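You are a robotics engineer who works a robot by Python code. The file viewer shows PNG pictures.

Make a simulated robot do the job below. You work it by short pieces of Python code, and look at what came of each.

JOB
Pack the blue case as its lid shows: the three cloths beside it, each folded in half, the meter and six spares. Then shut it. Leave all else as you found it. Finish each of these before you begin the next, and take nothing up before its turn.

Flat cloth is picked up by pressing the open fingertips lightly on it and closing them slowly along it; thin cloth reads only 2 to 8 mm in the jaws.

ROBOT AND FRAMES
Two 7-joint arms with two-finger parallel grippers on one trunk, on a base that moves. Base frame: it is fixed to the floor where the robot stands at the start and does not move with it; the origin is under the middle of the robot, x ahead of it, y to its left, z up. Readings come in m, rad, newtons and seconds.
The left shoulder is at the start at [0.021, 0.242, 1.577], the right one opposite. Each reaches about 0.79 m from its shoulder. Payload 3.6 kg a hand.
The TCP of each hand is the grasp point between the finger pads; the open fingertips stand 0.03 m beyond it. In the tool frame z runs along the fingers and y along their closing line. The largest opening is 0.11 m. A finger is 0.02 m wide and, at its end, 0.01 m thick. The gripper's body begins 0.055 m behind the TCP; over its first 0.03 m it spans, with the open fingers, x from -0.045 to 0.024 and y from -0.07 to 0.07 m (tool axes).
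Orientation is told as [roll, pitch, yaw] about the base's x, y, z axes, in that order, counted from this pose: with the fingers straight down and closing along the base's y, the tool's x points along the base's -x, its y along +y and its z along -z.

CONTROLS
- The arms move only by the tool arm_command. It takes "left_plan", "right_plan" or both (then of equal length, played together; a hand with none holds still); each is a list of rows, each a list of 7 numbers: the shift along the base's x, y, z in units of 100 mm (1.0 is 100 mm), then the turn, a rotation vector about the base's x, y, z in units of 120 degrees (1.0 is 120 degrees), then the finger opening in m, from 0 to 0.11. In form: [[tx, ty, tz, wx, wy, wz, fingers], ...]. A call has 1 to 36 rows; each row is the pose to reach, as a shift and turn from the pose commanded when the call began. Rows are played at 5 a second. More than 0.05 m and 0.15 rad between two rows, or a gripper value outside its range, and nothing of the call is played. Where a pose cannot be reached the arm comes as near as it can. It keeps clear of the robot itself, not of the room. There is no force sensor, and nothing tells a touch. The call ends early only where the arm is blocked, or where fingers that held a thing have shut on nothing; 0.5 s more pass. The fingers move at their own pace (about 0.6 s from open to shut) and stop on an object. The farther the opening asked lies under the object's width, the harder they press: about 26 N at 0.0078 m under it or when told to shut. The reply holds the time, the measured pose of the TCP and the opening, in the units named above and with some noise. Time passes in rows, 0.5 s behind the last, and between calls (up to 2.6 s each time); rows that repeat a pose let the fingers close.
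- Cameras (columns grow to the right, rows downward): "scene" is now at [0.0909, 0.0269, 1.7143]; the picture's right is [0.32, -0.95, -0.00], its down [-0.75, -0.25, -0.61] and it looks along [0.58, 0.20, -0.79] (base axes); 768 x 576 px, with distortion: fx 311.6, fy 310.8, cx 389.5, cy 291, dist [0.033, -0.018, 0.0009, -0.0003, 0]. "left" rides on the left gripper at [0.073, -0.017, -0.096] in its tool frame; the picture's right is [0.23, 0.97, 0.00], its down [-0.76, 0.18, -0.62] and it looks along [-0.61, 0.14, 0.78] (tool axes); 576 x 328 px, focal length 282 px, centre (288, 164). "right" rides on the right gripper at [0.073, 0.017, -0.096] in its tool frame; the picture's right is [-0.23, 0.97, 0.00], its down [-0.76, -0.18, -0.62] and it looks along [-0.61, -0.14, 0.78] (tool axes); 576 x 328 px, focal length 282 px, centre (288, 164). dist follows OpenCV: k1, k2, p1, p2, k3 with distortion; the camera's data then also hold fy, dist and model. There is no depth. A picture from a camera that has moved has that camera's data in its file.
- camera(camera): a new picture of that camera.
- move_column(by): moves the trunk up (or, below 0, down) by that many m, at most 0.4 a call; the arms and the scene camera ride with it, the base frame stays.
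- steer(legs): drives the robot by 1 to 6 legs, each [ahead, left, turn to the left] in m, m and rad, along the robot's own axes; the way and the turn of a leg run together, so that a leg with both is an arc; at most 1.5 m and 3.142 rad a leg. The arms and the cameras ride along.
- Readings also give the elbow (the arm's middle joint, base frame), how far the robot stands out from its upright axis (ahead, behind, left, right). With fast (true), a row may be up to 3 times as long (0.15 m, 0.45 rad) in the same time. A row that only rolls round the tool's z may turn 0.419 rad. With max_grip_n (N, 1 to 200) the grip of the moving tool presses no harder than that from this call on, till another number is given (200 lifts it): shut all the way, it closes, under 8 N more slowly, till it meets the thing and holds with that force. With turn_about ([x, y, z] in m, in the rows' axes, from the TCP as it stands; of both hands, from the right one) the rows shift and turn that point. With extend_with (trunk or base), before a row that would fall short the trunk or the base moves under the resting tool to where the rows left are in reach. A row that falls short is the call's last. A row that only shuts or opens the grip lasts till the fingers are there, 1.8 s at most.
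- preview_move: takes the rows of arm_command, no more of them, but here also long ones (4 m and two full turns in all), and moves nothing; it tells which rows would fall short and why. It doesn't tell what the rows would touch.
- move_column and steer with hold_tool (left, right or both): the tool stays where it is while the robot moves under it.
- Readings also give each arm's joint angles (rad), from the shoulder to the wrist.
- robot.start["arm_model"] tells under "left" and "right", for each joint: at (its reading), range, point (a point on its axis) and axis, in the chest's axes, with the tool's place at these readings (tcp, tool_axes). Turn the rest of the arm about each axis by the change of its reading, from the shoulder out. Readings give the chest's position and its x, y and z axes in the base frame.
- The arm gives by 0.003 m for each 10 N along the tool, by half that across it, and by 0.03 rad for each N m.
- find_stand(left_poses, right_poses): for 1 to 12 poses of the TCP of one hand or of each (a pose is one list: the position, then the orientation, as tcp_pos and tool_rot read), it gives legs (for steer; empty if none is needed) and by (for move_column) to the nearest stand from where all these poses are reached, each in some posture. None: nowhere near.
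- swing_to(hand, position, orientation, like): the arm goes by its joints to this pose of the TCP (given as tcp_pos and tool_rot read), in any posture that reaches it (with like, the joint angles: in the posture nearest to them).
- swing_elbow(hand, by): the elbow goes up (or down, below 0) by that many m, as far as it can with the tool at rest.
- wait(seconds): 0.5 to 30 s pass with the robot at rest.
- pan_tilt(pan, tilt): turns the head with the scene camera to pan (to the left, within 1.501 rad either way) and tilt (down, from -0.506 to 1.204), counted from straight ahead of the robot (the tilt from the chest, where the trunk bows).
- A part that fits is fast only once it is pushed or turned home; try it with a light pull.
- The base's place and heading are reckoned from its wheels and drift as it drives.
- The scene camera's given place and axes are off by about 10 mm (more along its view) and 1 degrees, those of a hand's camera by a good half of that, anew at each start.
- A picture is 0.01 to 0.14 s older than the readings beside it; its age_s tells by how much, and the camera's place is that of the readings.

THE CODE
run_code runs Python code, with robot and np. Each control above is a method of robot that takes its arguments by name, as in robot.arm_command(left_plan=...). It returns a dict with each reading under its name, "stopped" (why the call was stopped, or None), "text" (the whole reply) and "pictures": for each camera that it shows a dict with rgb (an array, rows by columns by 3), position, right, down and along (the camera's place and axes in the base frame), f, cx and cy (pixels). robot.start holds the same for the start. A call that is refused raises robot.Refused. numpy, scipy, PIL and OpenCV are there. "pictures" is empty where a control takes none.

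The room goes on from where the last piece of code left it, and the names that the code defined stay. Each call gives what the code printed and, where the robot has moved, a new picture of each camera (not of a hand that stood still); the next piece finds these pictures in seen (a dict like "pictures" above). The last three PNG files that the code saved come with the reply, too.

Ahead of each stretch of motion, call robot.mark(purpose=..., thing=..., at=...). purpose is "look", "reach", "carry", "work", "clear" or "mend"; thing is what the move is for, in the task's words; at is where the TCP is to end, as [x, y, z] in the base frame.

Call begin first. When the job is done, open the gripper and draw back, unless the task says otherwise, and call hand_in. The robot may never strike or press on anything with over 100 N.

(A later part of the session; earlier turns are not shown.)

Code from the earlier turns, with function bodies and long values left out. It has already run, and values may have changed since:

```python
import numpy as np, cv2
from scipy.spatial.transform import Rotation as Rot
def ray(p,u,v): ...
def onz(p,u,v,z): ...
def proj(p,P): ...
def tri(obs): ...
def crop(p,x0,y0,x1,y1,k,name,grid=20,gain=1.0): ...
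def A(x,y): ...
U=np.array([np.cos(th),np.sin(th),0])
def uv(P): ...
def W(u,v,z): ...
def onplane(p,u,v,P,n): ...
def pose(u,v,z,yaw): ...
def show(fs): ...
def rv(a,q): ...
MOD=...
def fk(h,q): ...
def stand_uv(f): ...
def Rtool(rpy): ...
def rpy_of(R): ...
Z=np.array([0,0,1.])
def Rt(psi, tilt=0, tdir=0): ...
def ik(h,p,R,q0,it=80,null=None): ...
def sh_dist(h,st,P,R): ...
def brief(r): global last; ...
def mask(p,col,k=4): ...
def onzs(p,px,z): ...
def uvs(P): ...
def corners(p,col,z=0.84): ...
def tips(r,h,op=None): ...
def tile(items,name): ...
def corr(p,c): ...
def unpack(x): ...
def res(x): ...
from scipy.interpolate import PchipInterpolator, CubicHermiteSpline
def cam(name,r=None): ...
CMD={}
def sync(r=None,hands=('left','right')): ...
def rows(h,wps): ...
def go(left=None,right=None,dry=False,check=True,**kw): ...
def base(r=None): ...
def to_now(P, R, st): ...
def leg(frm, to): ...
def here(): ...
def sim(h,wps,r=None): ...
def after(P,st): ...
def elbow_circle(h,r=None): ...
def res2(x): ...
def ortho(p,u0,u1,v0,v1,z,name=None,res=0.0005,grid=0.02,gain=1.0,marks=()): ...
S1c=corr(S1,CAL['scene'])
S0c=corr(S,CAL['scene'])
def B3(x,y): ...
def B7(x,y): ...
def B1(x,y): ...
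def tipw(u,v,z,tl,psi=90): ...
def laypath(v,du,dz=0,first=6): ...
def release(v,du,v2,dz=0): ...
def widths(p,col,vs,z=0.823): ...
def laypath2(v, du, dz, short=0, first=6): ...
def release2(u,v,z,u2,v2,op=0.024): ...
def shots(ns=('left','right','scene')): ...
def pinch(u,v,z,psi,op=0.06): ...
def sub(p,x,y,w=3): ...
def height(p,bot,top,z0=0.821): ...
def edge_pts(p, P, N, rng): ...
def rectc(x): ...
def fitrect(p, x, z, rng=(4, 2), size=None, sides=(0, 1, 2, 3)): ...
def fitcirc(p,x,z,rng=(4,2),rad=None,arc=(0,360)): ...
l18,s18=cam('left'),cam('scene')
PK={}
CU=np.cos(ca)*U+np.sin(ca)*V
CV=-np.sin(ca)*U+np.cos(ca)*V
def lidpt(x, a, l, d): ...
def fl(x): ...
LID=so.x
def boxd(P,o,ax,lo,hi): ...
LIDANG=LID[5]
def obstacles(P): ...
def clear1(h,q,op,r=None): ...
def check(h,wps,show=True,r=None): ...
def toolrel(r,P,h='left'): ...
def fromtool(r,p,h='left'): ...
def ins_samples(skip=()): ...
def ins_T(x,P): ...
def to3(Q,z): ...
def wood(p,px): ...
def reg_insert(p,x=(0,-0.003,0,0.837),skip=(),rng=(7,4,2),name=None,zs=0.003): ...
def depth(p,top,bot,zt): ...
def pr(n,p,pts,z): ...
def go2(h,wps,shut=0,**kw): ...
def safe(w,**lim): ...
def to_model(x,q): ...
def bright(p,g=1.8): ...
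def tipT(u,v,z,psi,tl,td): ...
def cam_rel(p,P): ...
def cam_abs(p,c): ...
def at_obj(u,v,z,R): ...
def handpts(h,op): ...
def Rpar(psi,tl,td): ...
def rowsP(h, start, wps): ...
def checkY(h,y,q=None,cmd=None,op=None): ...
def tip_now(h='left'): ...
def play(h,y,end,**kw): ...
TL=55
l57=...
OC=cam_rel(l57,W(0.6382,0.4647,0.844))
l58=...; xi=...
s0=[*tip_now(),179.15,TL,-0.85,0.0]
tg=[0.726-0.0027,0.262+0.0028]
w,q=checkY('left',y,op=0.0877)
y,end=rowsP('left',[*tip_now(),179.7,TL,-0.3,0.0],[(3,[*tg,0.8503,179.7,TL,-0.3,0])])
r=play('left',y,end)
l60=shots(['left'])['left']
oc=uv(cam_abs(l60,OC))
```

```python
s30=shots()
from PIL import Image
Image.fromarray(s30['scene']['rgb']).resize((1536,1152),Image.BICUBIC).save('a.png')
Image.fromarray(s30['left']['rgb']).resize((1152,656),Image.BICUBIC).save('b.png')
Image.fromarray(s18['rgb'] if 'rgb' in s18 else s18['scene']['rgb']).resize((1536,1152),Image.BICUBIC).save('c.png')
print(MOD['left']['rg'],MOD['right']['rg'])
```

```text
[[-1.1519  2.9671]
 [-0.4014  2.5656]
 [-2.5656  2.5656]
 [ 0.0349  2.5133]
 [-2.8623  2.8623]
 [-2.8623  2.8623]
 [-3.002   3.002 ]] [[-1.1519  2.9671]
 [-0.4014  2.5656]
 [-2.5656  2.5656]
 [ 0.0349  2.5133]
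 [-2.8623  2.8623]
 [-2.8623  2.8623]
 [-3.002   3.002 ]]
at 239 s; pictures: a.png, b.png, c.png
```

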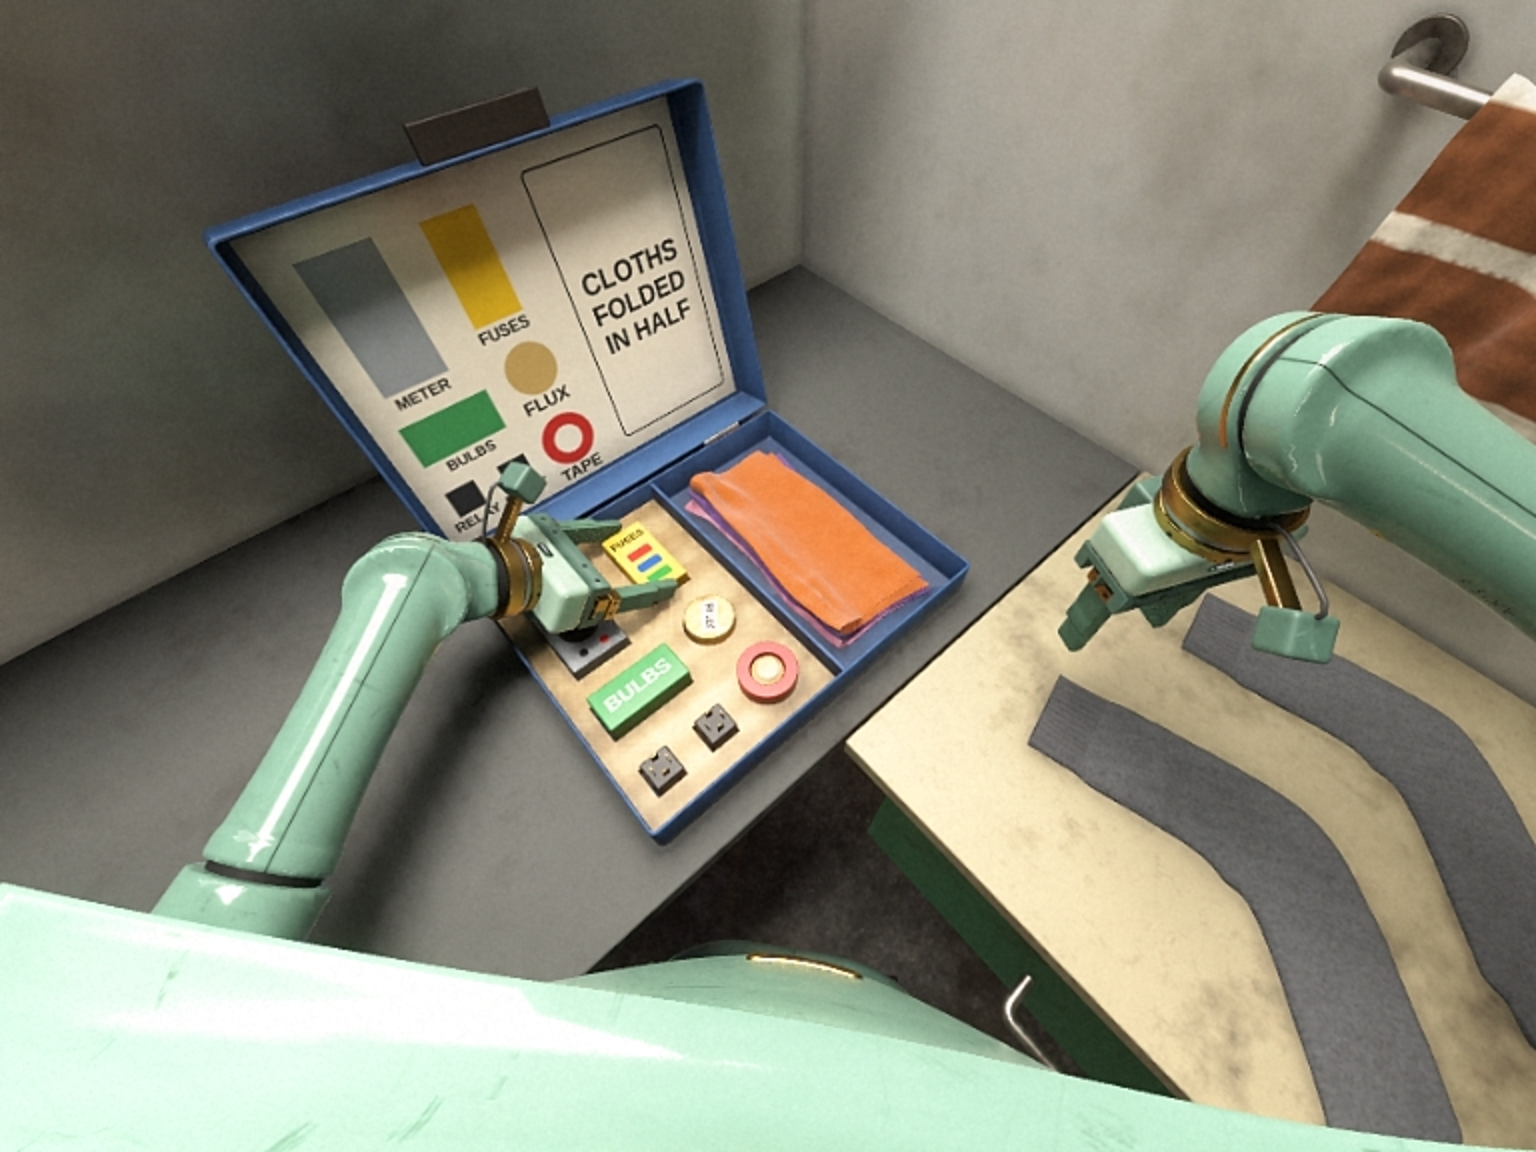

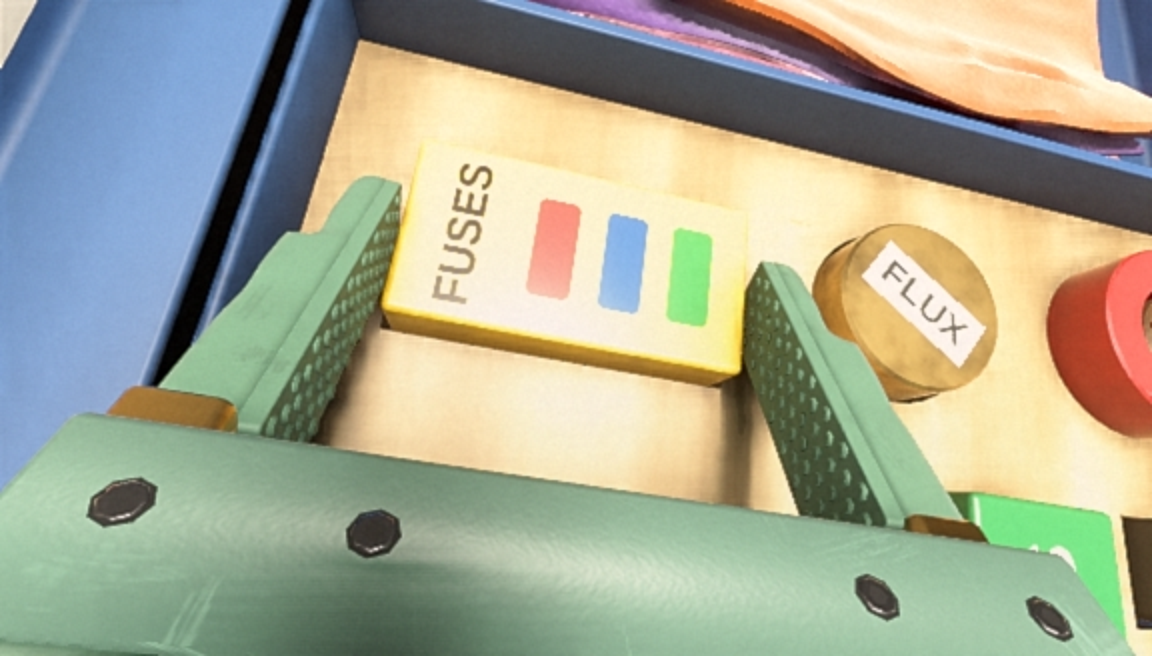

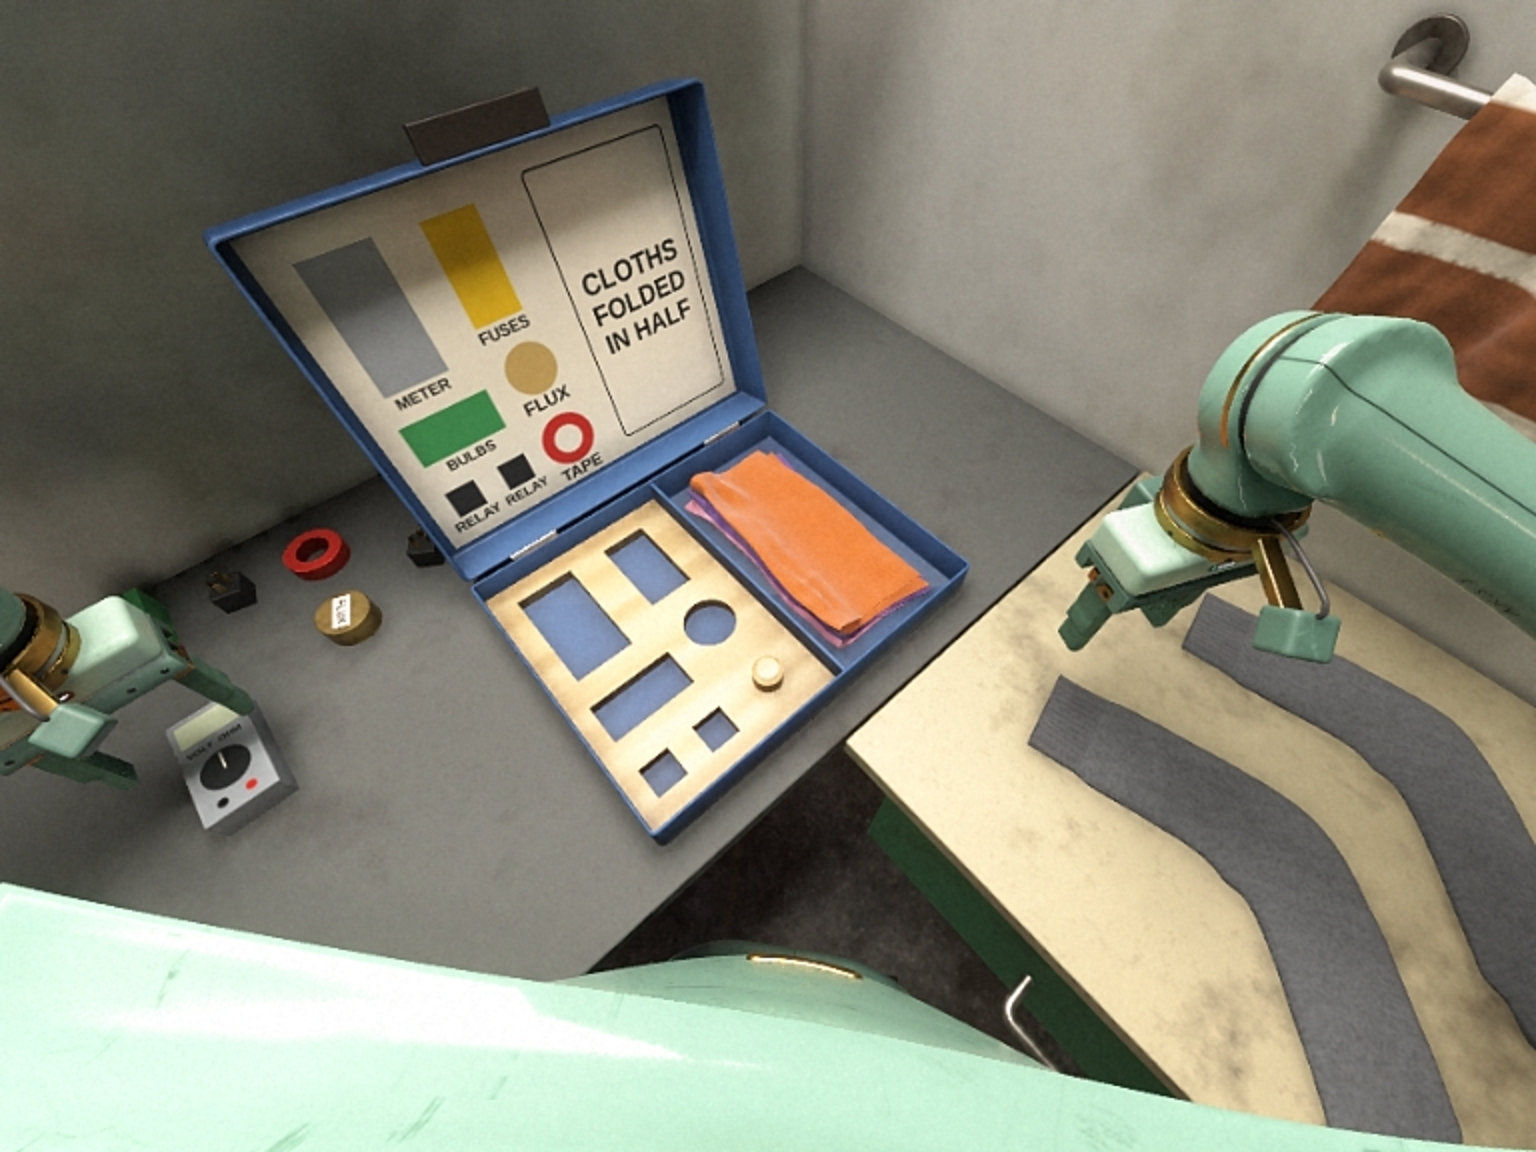

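```python
def lidT(ang,a,l,d,beta,gam,L=None):
    L=list(LID if L is None else L);L[5]=ang
    an=np.radians(ang);e=-np.cos(an)*CV+np.sin(an)*Z;n=np.sin(an)*CV+np.cos(an)*Z
    b,g=np.radians([beta,gam])
    z=np.cos(g)*(np.cos(b)*CU-np.sin(b)*e)-np.sin(g)*n;x=np.sin(b)*CU+np.cos(b)*e
    return lidpt(L,a,l,d)-0.03*z,np.c_[x,np.cross(z,x),z]
CMD['left'][2]=0.0877
Pp,Rp=lidT(103.1,-0.035,0.275,0.021,20,-8)
print(uv(Pp),LIDANG)
def mid(R1,R2,t): return Rot.from_rotvec(t*Rot.from_matrix(R2@R1.T).as_rotvec()).as_matrix()@R1
Rc0=CMD['left'][1];P0=CMD['left'][0]
w_out=[(2,P0,Rc0,0.096),(3,P0+0.035*Z-0.008*U,Rc0,0.096),(5,W(0.575,0.285,1.01),mid(Rc0,Rp,0.4),0.096),(3,W(0.515,0.35,1.09),mid(Rc0,Rp,0.75),0.096),(4,Pp,Rp,0.096)]
w=check('left',w_out);print(safe(w));go(left=w_out,dry=True)
q=sim('left',w_out)[-1][1]
# the arc
r=last;c=np.array(r['chest position']);Rch=np.array(r['chest axes']).T
for ang,a,l,d,be,ga in [(103.1,0.025,0.26,0.021,20,-8),(90,0.025,0.26,0.0245,18,-4),(75,0.025,0.26,0.0245,15,0),(60,0.025,0.26,0.0245,12,0),(45,0.025,0.26,0.0245,9,0),(30,0.025,0.26,0.0245,6,2),(15,0.025,0.26,0.0245,3,6),(4,0.02,0.26,0.0245,0,12),(1,0.0,0.26,0.0245,0,35)]:
    P,R=lidT(ang,a,l,d,be,ga);q,e=ik('left',Rch.T@(P-c),Rch.T@R,q);LIDANG=ang
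    print(ang,uv(P),np.round(q,2),round(e,4),'elbow',uv(c+Rch@fk('left',q)[2][3]),'wrist',uv(c+Rch@fk('left',q)[2][5]),clear1('left',q,0.062))
LIDANG=103.1
```

```text
[0.5194 0.427  1.1352] 103.1453653545183
left {'sill': (0.078, 'cam', 17), 'wall': (0.09, 'body', 17), 'lid': (0.009, 'body', 1), 'case': (0.001, 'body', 1), 'table': (0.022, 'fing', 1)} 
  ikerr 0.0001 margins [0.77 0.68 1.79 0.25 0.65 1.54 0.07] end elbow [0.1798 0.2066 1.0928] [-0.2   0.93  0.7   1.88  2.21 -1.31  2.92]
True
PREVIEW: every row is in reach
103.1 [0.5793 0.4226 1.1206] [-0.05  0.96  0.43  1.88  2.05 -1.14  2.94] 0.0001 elbow [0.2029 0.2277 1.0932] wrist [0.4023 0.4142 1.1894] {'sill': (0.092, 'cam'), 'wall': (0.094, 'body'), 'lid': (-0.001, 'fing'), 'case': (0.249, 'fing'), 'table': (0.198, 'elbow')}
90 [0.5779 0.3674 1.1305] [-0.18  0.85  0.55  2.12  1.94 -1.1   2.84] 0.0002 elbow [0.1912 0.1933 1.0687] wrist [0.3973 0.3569 1.1893] {'sill': (0.085, 'cam'), 'wall': (0.154, 'body'), 'lid': (0.004, 'fing'), 'case': (0.25, 'fing'), 'table': (0.174, 'elbow')}
75 [0.5762 0.2994 1.1263] [-0.29  0.66  0.6   2.36  1.82 -1.1   2.65] 0.0 elbow [0.1872 0.1397 1.0354] wrist [0.3925 0.2896 1.1739] {'sill': (0.118, 'cam'), 'wall': (0.212, 'body'), 'lid': (0.006, 'fing'), 'case': (0.229, 'body'), 'table': (0.14, 'elbow')}
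60 [0.5748 0.2331 1.1041] [-0.42  0.38  0.55  2.49  1.67 -1.07  2.3 ] 0.0276 elbow [0.1947 0.0484 1.003 ] wrist [0.3862 0.2268 1.1267] {'sill': (0.207, 'cam'), 'wall': (0.264, 'body'), 'lid': (0.002, 'fing'), 'case': (0.181, 'body'), 'table': (0.108, 'elbow')}
45 [0.5735 0.1752 1.0658] [-0.59  0.09  0.43  2.49  1.7  -1.03  1.66] 0.0448 elbow [ 0.2068 -0.0578  1.0062] wrist [0.3816 0.1658 1.0632] {'sill': (0.287, 'body'), 'wall': (0.325, 'body'), 'lid': (-0.002, 'fing'), 'case': (0.125, 'body'), 'table': (0.111, 'elbow')}
30 [0.5726 0.1299 1.015 ] [-0.71 -0.08  0.32  2.47  1.84 -1.07  1.02] 0.0002 elbow [ 0.2186 -0.1187  1.0259] wrist [0.3835 0.1192 1.0307] {'sill': (0.301, 'upper'), 'wall': (0.387, 'body'), 'lid': (0.006, 'fing'), 'case': (0.101, 'body'), 'table': (0.117, 'body')}
15 [0.5721 0.0996 0.9557] [-0.74 -0.16  0.28  2.31  1.91 -1.16  0.55] 0.0 elbow [ 0.233  -0.1428  1.0329] wrist [0.3833 0.0983 0.9775] {'sill': (0.301, 'upper'), 'wall': (0.427, 'body'), 'lid': (0.004, 'fing'), 'case': (0.045, 'fing'), 'table': (0.063, 'body')}
4 [0.5674 0.0879 0.9101] [-0.72 -0.19  0.28  2.21  1.85 -1.22  0.32] 0.0 elbow [ 0.2404 -0.1455  1.0308] wrist [0.3815 0.0938 0.9495] {'sill': (0.301, 'upper'), 'wall': (0.442, 'wrist'), 'lid': (0.004, 'fing'), 'case': (0.004, 'fing'), 'table': (0.03, 'body')}
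1 [0.5521 0.0861 0.9075] [-0.76 -0.15  0.22  2.45  1.28 -1.3   0.79] 0.0 elbow [ 0.227  -0.1432  1.0368] wrist [0.3965 0.0907 1.0165] {'sill': (0.301, 'upper'), 'wall': (0.445, 'wrist'), 'lid': (-0.0, 'fing'), 'case': (0.018, 'fing'), 'table': (0.037, 'fing')}
at 239 s; pictures: scene
```

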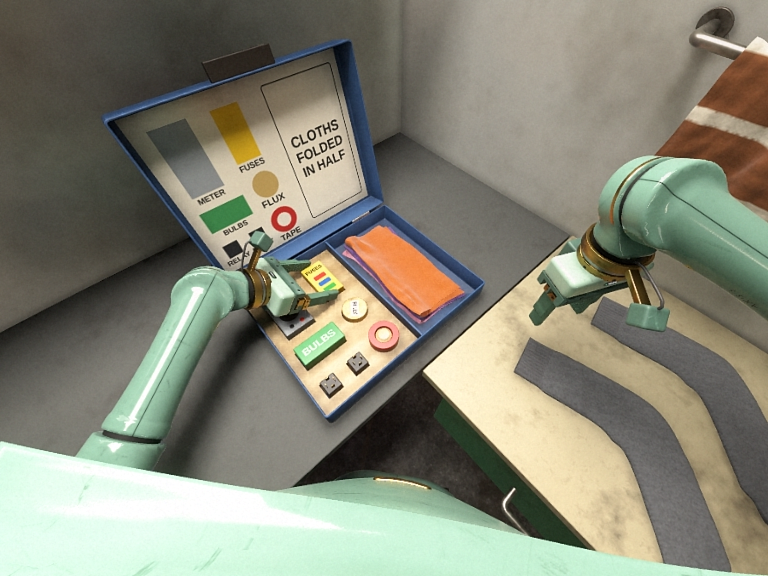

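```python
def rowsL(h,start,wps,L=None,cmd=None,lim=True):
    # waypoints (n,[angle,a,l,d,beta,gamma,opening])
    p0,R0_,o0=cmd or CMD[h];T=np.cumsum([0]+[w[0] for w in wps]).astype(float);Y=np.array([start]+[w[1] for w in wps],float)
    D=PchipInterpolator(T,Y).derivative()(T) if len(T)>2 else np.zeros_like(Y)
    D[0]=0.4*(Y[1]-Y[0])/(T[1]-T[0]);D[-1]=0.2*(Y[-1]-Y[-2])/(T[-1]-T[-2])
    y=CubicHermiteSpline(T,Y,D)(np.arange(1,T[-1]+1));out=[];pp,Rp=p0,R0_
    for a in y:
        P,R=lidT(*a[:6],L=L);w=Rot.from_matrix(R@R0_.T).as_rotvec()
        st,sr=np.linalg.norm(P-pp),Rot.from_matrix(R@Rp.T).magnitude()
        if lim: assert st<=0.05 and sr<=0.15,(len(out),st,sr)
        out.append([*((P-p0)*10),*(w/np.radians(120)),float(np.clip(a[6],0,0.11))]);pp,Rp=P,R
    return out,[pp,Rp,out[-1][6]],y
Pp,Rp=lidT(103.1,-0.035,0.265,0.021,12,-8)
w_out=[(2,P0,Rc0,0.096),(3,P0+0.035*Z-0.008*U,Rc0,0.096),(5,W(0.575,0.285,1.0),mid(Rc0,Rp,0.4),0.096),(3,W(0.515,0.35,1.075),mid(Rc0,Rp,0.75),0.096),(4,Pp,Rp,0.096)]
w=check('left',w_out);print(safe(w))
q=sim('left',w_out)[-1][1]
arc=[(103.1,0.025,0.26,0.021,10,-6),(90,0.025,0.26,0.0245,4,-2),(75,0.025,0.26,0.0245,-4,1),(60,0.025,0.26,0.0245,-10,3),(45,0.025,0.26,0.0245,-12,4),(30,0.025,0.26,0.0245,-12,5),(15,0.025,0.26,0.0245,-10,7),(4,0.02,0.26,0.0245,-6,12),(1,0.0,0.26,0.0245,-4,35)]
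for a_ in arc:
    P,R=lidT(*a_);q,e=ik('left',Rch.T@(P-c),Rch.T@R,q);LIDANG=a_[0]
    print(a_[0],uv(P),np.round(q,2),round(e,4),'elbow',uv(c+Rch@fk('left',q)[2][3]),'wrist',uv(c+Rch@fk('left',q)[2][5]))
LIDANG=103.1
y1,_=rows('left',w_out)
y2=[]
for a_ in arc:
    P,R=lidT(*a_);y2.append([*((P-P0)*10),*(Rot.from_matrix(R@Rc0.T).as_rotvec()/np.radians(120)),0.06])
print(robot.preview_move(left_plan=y1+y2)['text'])
```

```text
left {'sill': (0.104, 'cam', 17), 'wall': (0.095, 'body', 17), 'lid': (0.009, 'body', 1), 'case': (0.001, 'body', 1), 'table': (0.022, 'fing', 1)} 
  ikerr 0.0001 margins [0.75 0.68 1.82 0.29 0.63 1.62 0.15] end elbow [0.1857 0.1828 1.0646] [-0.21  0.81  0.7   1.88  2.23 -1.23  2.79]
True
103.1 [0.5779 0.4225 1.1155] [-0.04  0.81  0.47  1.85  2.13 -1.1   2.77] 0.0001 elbow [0.2164 0.2035 1.0572] wrist [0.3916 0.4136 1.1521]
90 [0.5764 0.3685 1.1234] [-0.12  0.63  0.56  2.03  2.13 -1.12  2.54] 0.0 elbow [0.2212 0.1574 1.0215] wrist [0.3869 0.3649 1.1367]
75 [0.5753 0.3024 1.1169] [-0.19  0.4   0.59  2.17  2.2  -1.2   2.2 ] 0.0 elbow [0.2388 0.0928 0.9865] wrist [0.3859 0.3122 1.105 ]
60 [0.5747 0.2402 1.095 ] [-0.26  0.21  0.58  2.24  2.29 -1.35  1.85] 0.0 elbow [0.2531 0.0325 0.9719] wrist [0.3883 0.2684 1.0715]
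45 [0.574  0.1844 1.0595] [-0.36  0.05  0.54  2.29  2.29 -1.51  1.53] 0.0001 elbow [ 0.2615 -0.0259  0.9724] wrist [0.3892 0.2246 1.0411]
30 [0.5733 0.1388 1.0117] [-0.44 -0.11  0.5   2.28  2.23 -1.66  1.19] 0.0 elbow [ 0.2748 -0.0808  0.9822] wrist [0.3889 0.1842 1.0064]
15 [0.5727 0.1062 0.9544] [-0.5  -0.29  0.51  2.21  2.11 -1.78  0.82] 0.0 elbow [ 0.3009 -0.1279  0.9964] wrist [0.3876 0.1469 0.9684]
4 [0.5676 0.091  0.9099] [-0.55 -0.38  0.5   2.18  1.93 -1.71  0.5 ] 0.0002 elbow [ 0.3109 -0.1566  1.0123] wrist [0.3831 0.1163 0.948 ]
1 [0.5522 0.0879 0.9075] [-0.63 -0.38  0.4   2.44  1.45 -1.7   0.74] 0.0002 elbow [ 0.2996 -0.1692  1.0246] wrist [0.3971 0.1033 1.0163]
every row is in reach
at 239 s; pictures: scene
```

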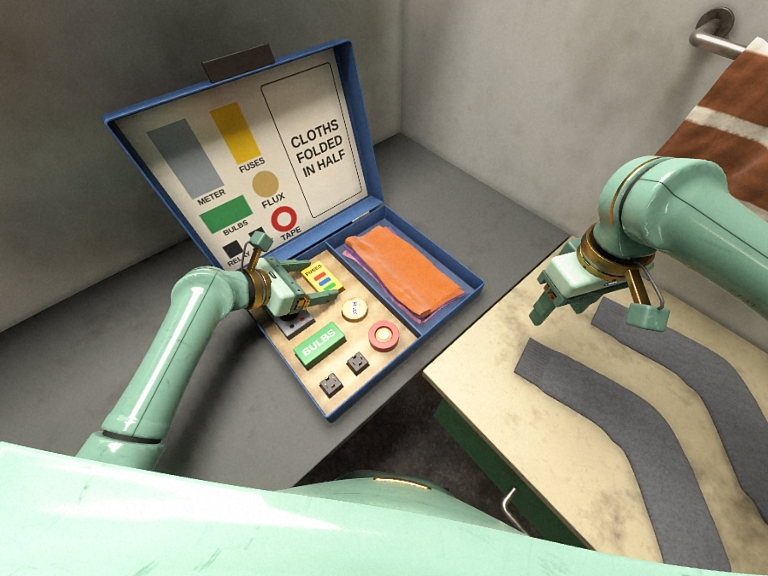

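```python
Pup=P0+0.05*Z-0.015*U
robot.mark(purpose='clear',thing='fuse box (spare)',at=Pup.tolist())
w1=[(1,P0,Rc0,0.096),(4,Pup,Rc0,0.096)]
w=check('left',w1)
if safe(w): go(left=w1)
s31=shots(('left','scene'))
crop(s31['scene'],230,190,500,430,4,'a.png',grid=0)
Image.fromarray(s31['left']['rgb']).resize((1152,656),Image.BICUBIC).save('b.png')
```

```text
left {'sill': (0.286, 'wrist', 5), 'wall': (0.252, 'fing', 1), 'lid': (0.009, 'body', 1), 'case': (0.001, 'body', 1), 'table': (0.022, 'fing', 1)} 
  ikerr 0.0002 margins [1.13 0.68 2.53 0.53 1.61 1.62 0.16] end elbow [0.2953 0.103  0.9696] [-0.02  0.35  0.04  1.99  1.25 -1.24  2.84]
t 240.4 stopped None {"left joints allow a turn about the tool's z of": [6.283, -0.175]}
l uvz [0.6844 0.265  0.9178] rot [0.003, 0.96, 2.714] op 0.0957 elb [0.2966 0.1025 0.969 ] q [-0.021, 0.344, 0.042, 1.99, 1.253, -1.255, 2.843]
r uvz [ 0.9196 -0.1004  0.9753] rot [0.002, -0.003, 0.711] op 0.0605 elb [ 0.9458 -0.3855  1.113 ] q [0.927, 0.764, -1.005, 2.033, 1.923, -2.248, 1.426]
base [ 0.4813 -0.1947] 39.1 out [0.51, 0.31, 0.41, 0.52] chest [ 0.5041 -0.1778  1.2651] [0.0838, 0.0223, 0.9962]
 err left [0.7 0.1 0.3] mm 0.002
at 240 s; pictures: scene, left, a.png, b.png
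```

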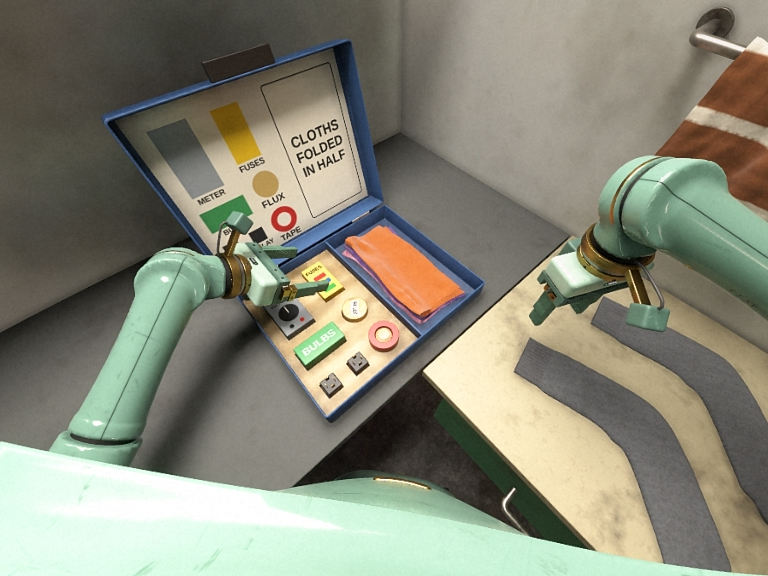

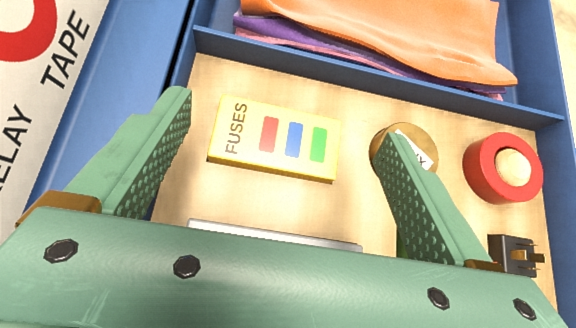

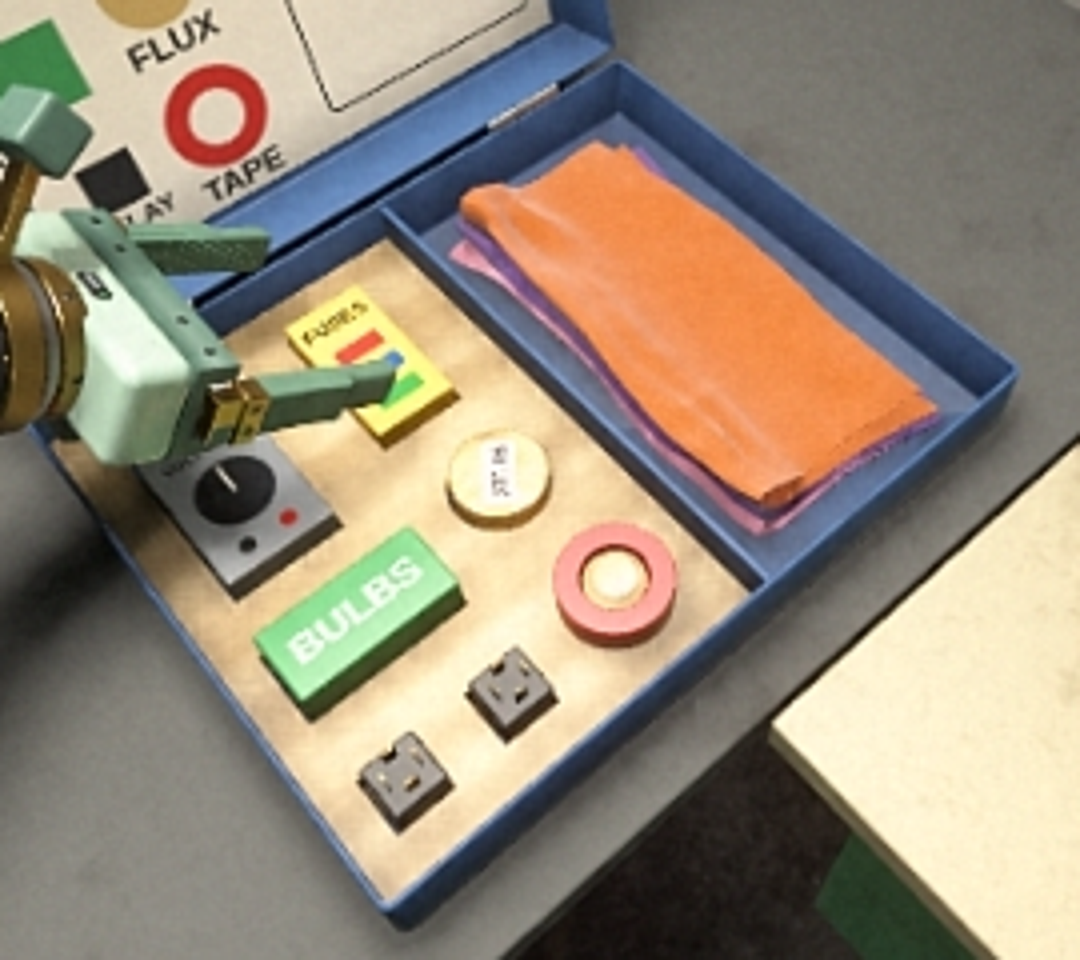

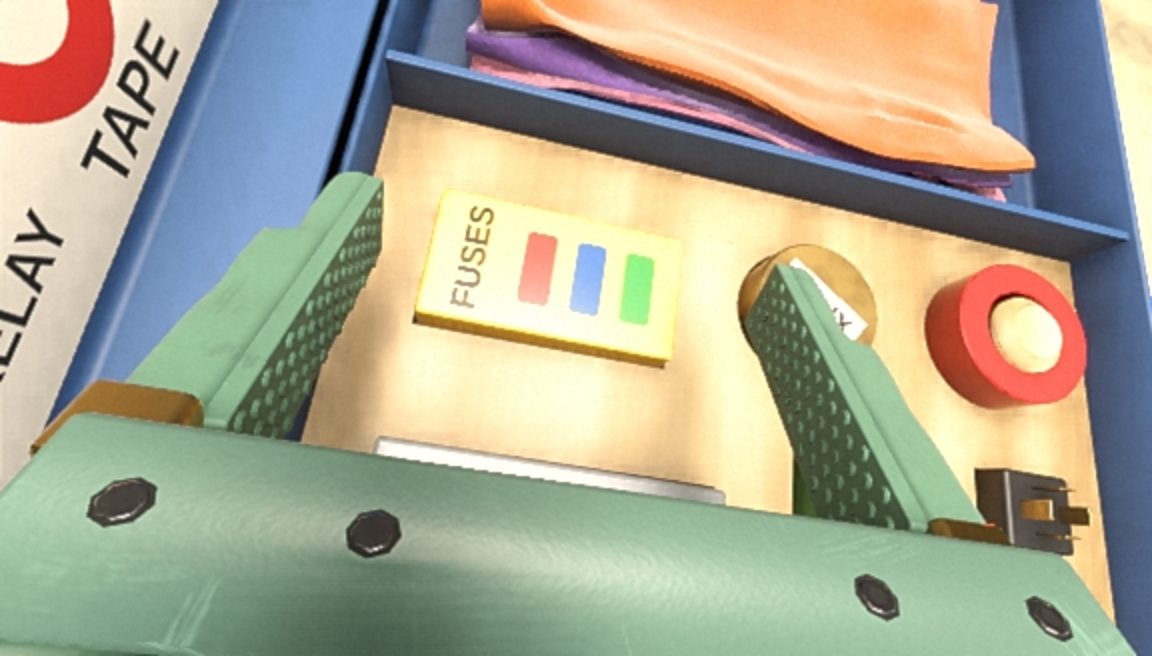

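```python
w2=[(5,W(0.58,0.282,1.0),mid(Rc0,Rp,0.45),0.096),(3,W(0.518,0.345,1.07),mid(Rc0,Rp,0.8),0.096),(5,Pp,Rp,0.096)]
w=check('left',w2)
robot.mark(purpose='reach',thing='lid of the blue case',at=Pp.tolist())
if safe(w): go(left=w2)
s32=shots(('left','scene'))
crop(s32['scene'],0,20,500,440,3,'a.png',grid=0)
crop(s32['left'],0,0,576,328,2,'b.png',grid=40)
```

```text
left {'sill': (0.104, 'cam', 13), 'wall': (0.095, 'body', 13), 'lid': (0.02, 'fing', 6), 'case': (0.042, 'fing', 1), 'table': (0.077, 'elbow', 1)} 
  ikerr 0.0002 margins [0.76 0.76 1.83 0.28 0.63 1.62 0.16] end elbow [0.1866 0.1826 1.0635] [-0.21  0.81  0.7   1.88  2.23 -1.23  2.79]
t 243.3 stopped None {"left joints allow a turn about the tool's z of": [6.283, -0.873]}
l uvz [0.519  0.4247 1.1222] rot [0.705, 1.264, -2.767] op 0.0957 elb [0.1884 0.1842 1.0609] q [-0.195, 0.805, 0.7, 1.878, 2.229, -1.248, 2.8]
r uvz [ 0.9196 -0.1003  0.9753] rot [0.002, -0.003, 0.711] op 0.0605 elb [ 0.9458 -0.3855  1.113 ] q [0.93, 0.764, -1.005, 2.037, 1.929, -2.25, 1.429]
base [ 0.4812 -0.1948] 39.1 out [0.48, 0.31, 0.62, 0.52] chest [ 0.5044 -0.1776  1.264 ] [0.0845, 0.0226, 0.9962]
 err left [0.8 0.9 0.6] mm 0.005
at 243 s; pictures: scene, left, a.png, b.png
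```

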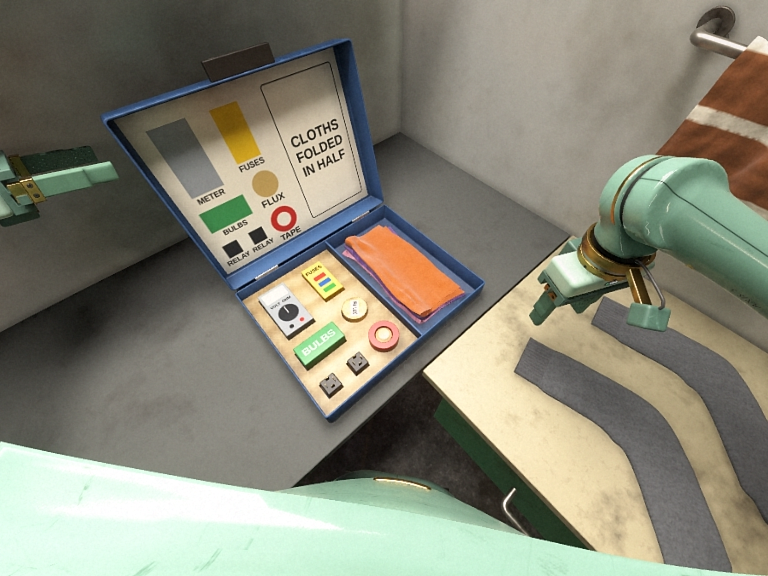

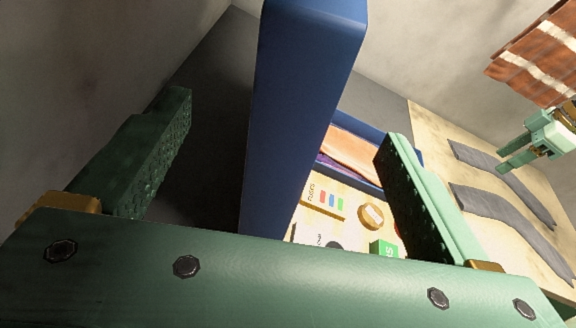

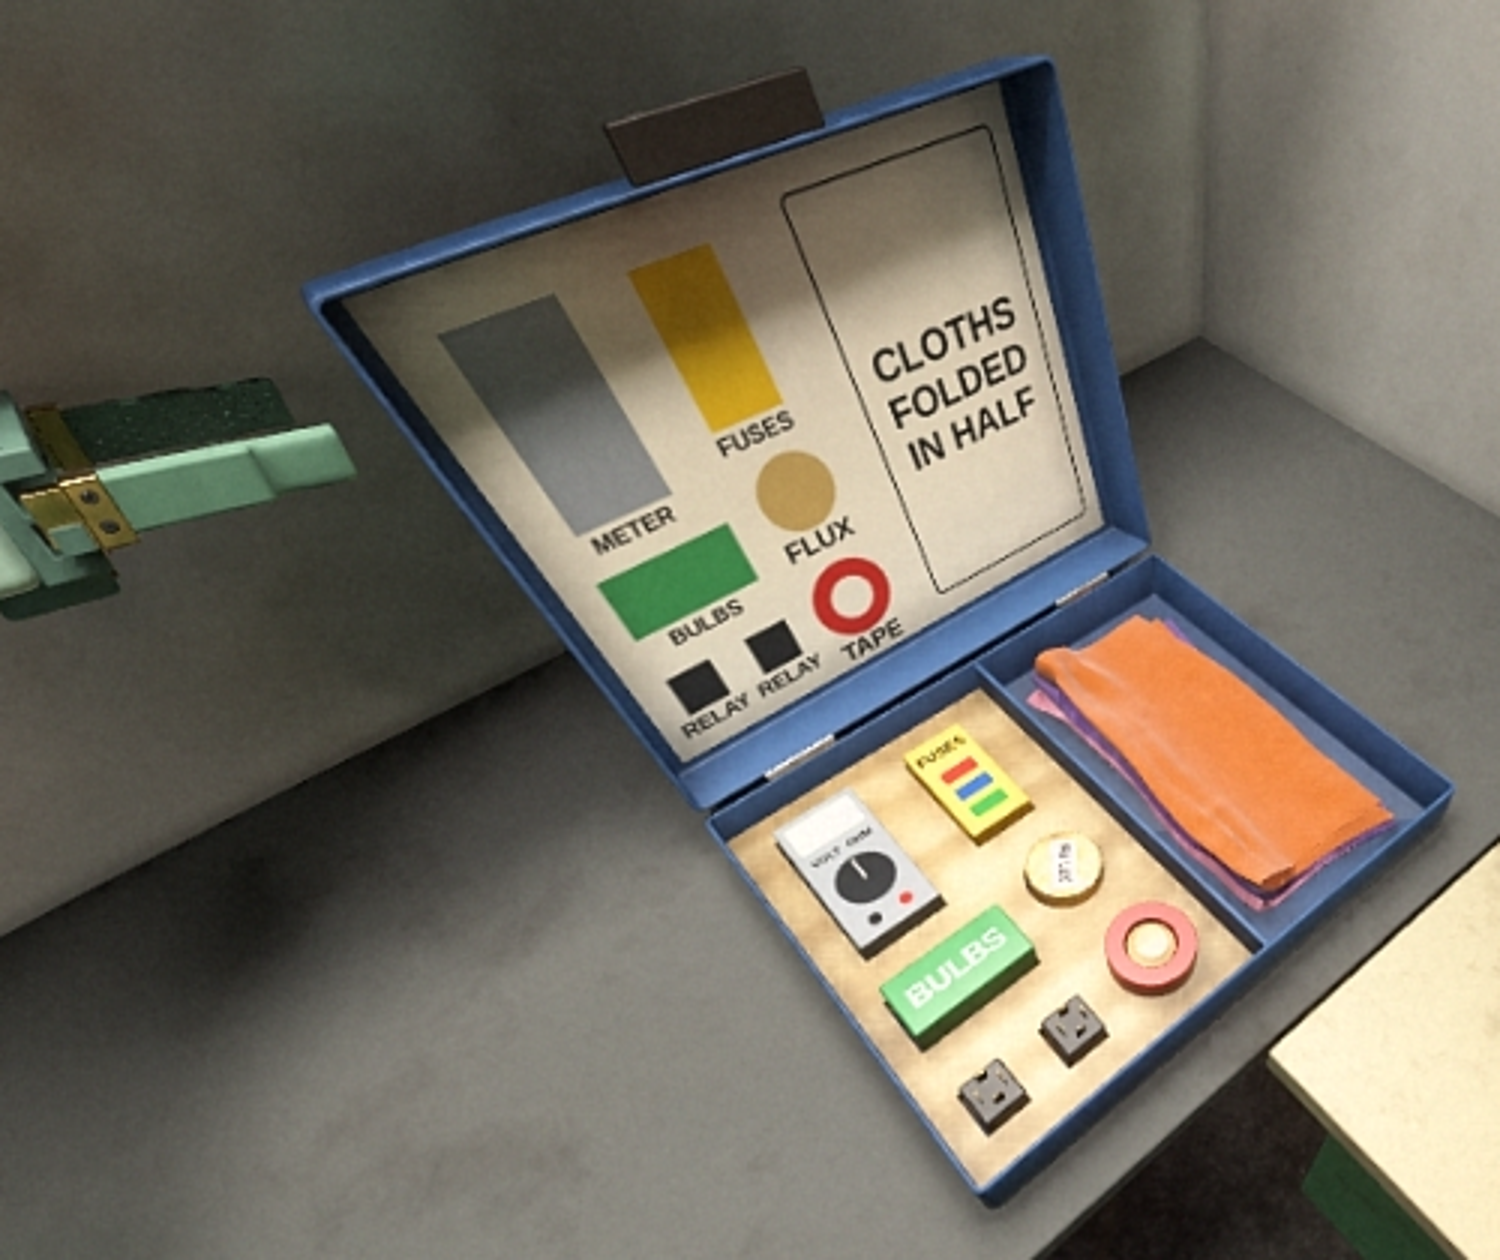

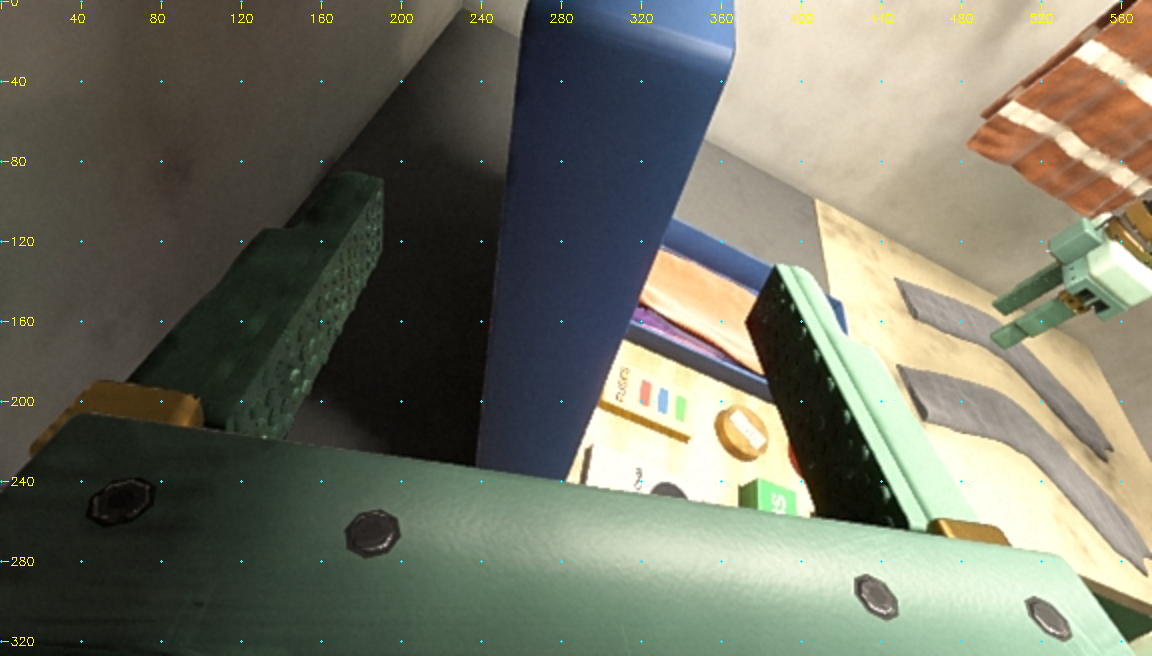

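```python
def lidc(P,ang=None,L=None):
    L=LID if L is None else L;an=np.radians(L[5] if ang is None else ang);e=-np.cos(an)*CV+np.sin(an)*Z;n=np.sin(an)*CV+np.cos(an)*Z
    D=np.array(P)-W(*L[:3]);return np.round([D@CU,D@e,D@n],4)
def overlay(p,segs,x0,y0,x1,y1,k,name,gain=1.0):
    a=np.array(Image.fromarray(p['rgb'][y0:y1,x0:x1]).resize(((x1-x0)*k,(y1-y0)*k),Image.BICUBIC))
    a=(255*(a/255.)**(1/gain)).astype(np.uint8).copy()
    for A,B,col in segs:
        pts=np.array([np.ravel(proj(p,A+(B-A)*t)) for t in np.linspace(0,1,20)])
        pts=((pts[:,:2]-[x0,y0]+0.5)*k).round().astype(np.int32)
        cv2.polylines(a,[pts],False,col,1,cv2.LINE_AA)
    Image.fromarray(a).save(name)
def fingsegs(h,r=None):
    r=r or last;t=np.array(r[h+'_tcp_pos']);R=Rtool(r[h+'_tool_rot']);op=r[h+'_opening'];S=[]
    for sg in(-1,1):
        C=[t+R@np.array([x,sg*(op/2+y),0.03]) for x,y in[(-.01,0),(.01,0),(.01,.01),(-.01,.01)]]
        S+=[(C[i],C[(i+1)%4],(255,0,0)) for i in range(4)]
    return S
def lidsegs(L,dep=0.049):
    f=lambda a,l,d:lidpt(L,a,l,d);Y=(255,255,0)
    return [(f(0,0,0),f(0,L[4],0),Y),(f(0,0,dep),f(0,L[4],dep),Y),(f(0,L[4],0),f(0,L[4],dep),Y),(f(0,L[4],0),f(L[3],L[4],0),Y),(f(0,L[4],dep),f(L[3],L[4],dep),Y),(f(L[3],0,0),f(L[3],L[4],0),Y)]
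overlay(s32['left'],lidsegs(LID)+fingsegs('left'),140,0,440,260,4,'a.png',1.6)
overlay(s32['scene'],lidsegs(LID)+fingsegs('left'),40,80,220,240,6,'b.png',1.4)
```

```text
at 243 s; pictures: a.png, b.png
```

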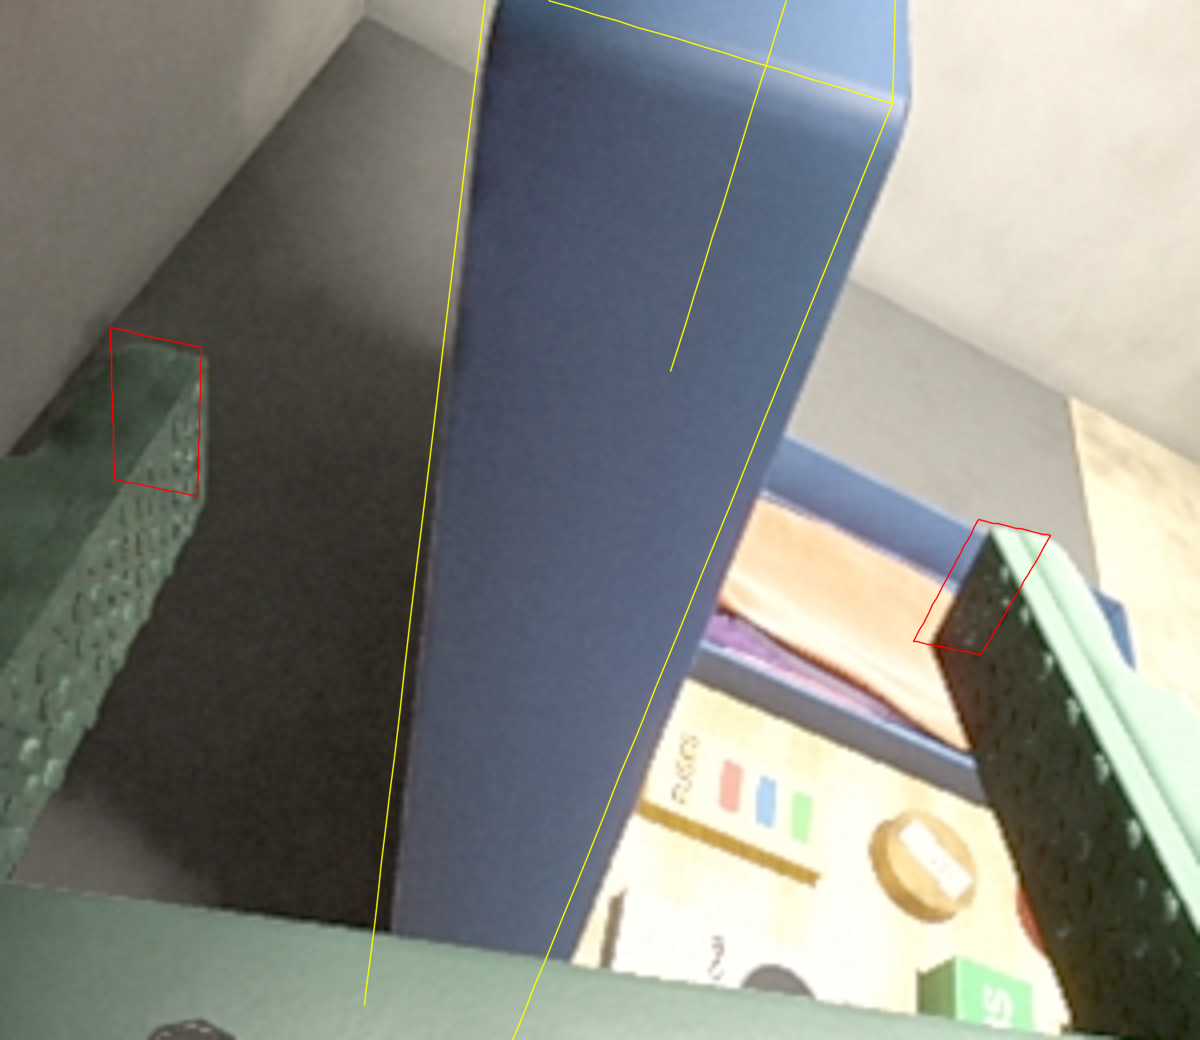

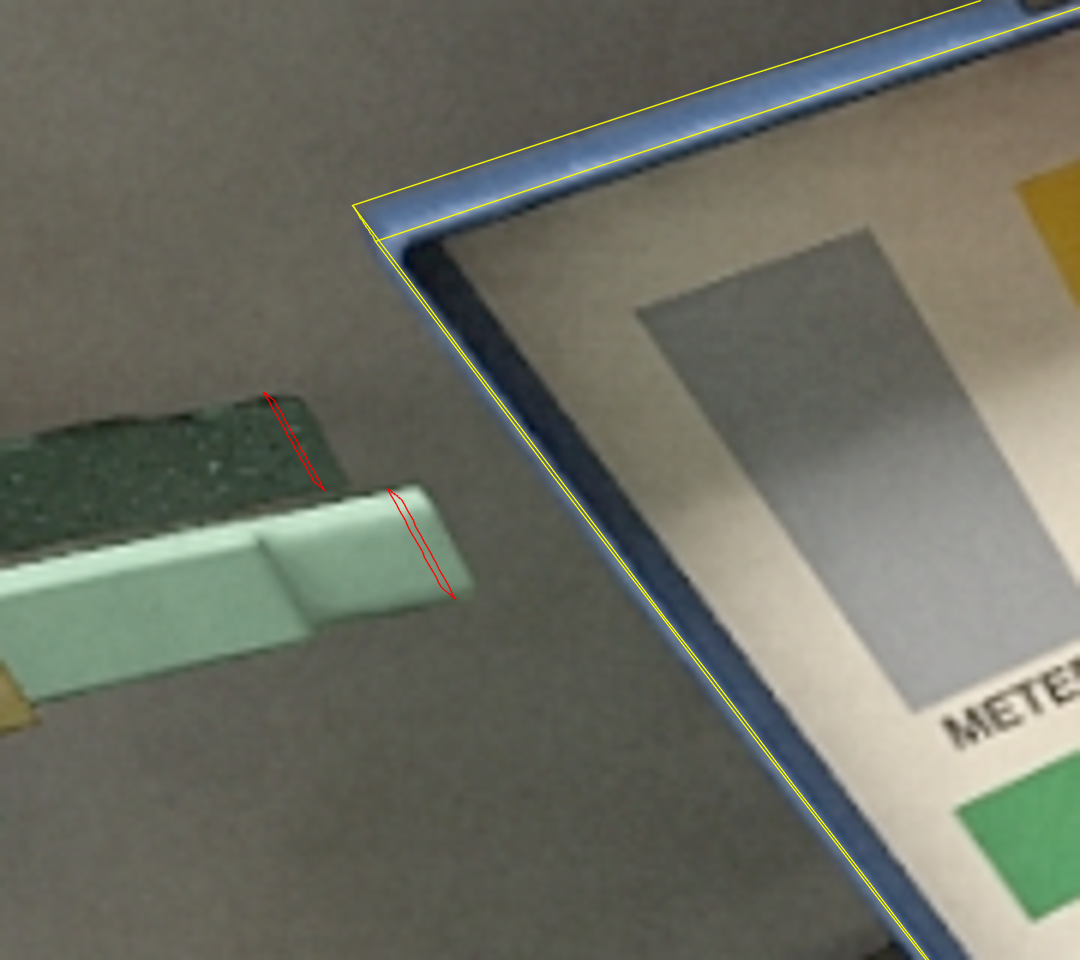

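```python
p=s32['left']
def edge_x(p,y,x0,x1,w=2):
    a=p['rgb'][y-w:y+w+1,x0:x1].astype(float).mean(0);g=np.linalg.norm(np.diff(a,axis=0),axis=1);i=g.argmax()
    j=np.arange(max(i-2,0),min(i+3,len(g)));return x0+0.5+(g[j]*j).sum()/g[j].sum()
for a0 in(-0.004,0.0):
  print('a0',a0)
  for y,xb,xr in[(50,257,360),(75,254,349),(100,252,339),(140,247,323),(180,243,307),(225,239,289)]:
    b=edge_x(p,y,xb-5,xb+6,1);r_=edge_x(p,y,xr-6,xr+7,1)
    print(y,round(b,1),round(r_,1),lidc(onplane(p,b,y,lidpt(LID,a0,0,0),CU)),lidc(onplane(p,r_,y,lidpt(LID,a0,0,0),CU)))
# fingertips in the scene picture
t=np.array(last['left_tcp_pos']);R=Rtool(last['left_tool_rot']);op=last['left_opening']
for sg,y,(px,py) in[(1,0.01,(40+450/6-.5,80+540/6-.5)),(-1,0,(40+328/6-.5,80+443/6-.5))]:
    C=t+R@np.array([0,sg*(op/2+y),0.03]);Q=onplane(s32['scene'],px,py,C,R[:,1]);print(lidc(C),lidc(Q))
for px,py in[(40+560/6-.5,80+503/6-.5),(40+780/6-.5,80+785/6-.5)]:
    print('outer edge',lidc(onplane(s32['scene'],px,py,lidpt(LID,0,0,0),lidpt(LID,0,0,1)-lidpt(LID,0,0,0))))
```

```text
a0 -0.004
50 256.8 358.8 [-0.004   0.2837  0.047 ] [-0.004   0.2988 -0.0022]
75 253.9 348.7 [-0.004   0.2686  0.0469] [-0.004   0.2847 -0.0025]
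100 250.5 338.7 [-0.004   0.2509  0.047 ] [-0.004   0.2683 -0.0028]
140 246.5 322.6 [-0.004   0.2155  0.0462] [-0.004   0.2353 -0.0034]
180 242.6 306.5 [-0.004   0.167   0.0451] [-0.004   0.1899 -0.0043]
225 238.0 288.4 [-0.004   0.0849  0.0436] [-0.004   0.1132 -0.0058]
a0 0.0
50 256.8 358.8 [-0.      0.2814  0.0478] [-0.      0.2969 -0.0029]
75 253.9 348.7 [-0.      0.2659  0.0477] [ 0.      0.2824 -0.0032]
100 250.5 338.7 [-0.      0.2476  0.0478] [ 0.      0.2655 -0.0035]
140 246.5 322.6 [0.     0.2112 0.047 ] [ 0.      0.2315 -0.0042]
180 242.6 306.5 [-0.      0.1613  0.0458] [ 0.      0.1848 -0.005 ]
225 238.0 288.4 [0.     0.0767 0.0442] [ 0.      0.1059 -0.0066]
[-0.0266  0.2641 -0.0359] [-0.0224  0.2641 -0.0354]
[-0.0405  0.2673  0.0688] [-0.0355  0.2656  0.0695]
outer edge [-0.0023  0.2545 -0.    ]
outer edge [-0.002   0.1816 -0.    ]
at 243 s; pictures: none, as the robot has not moved
```

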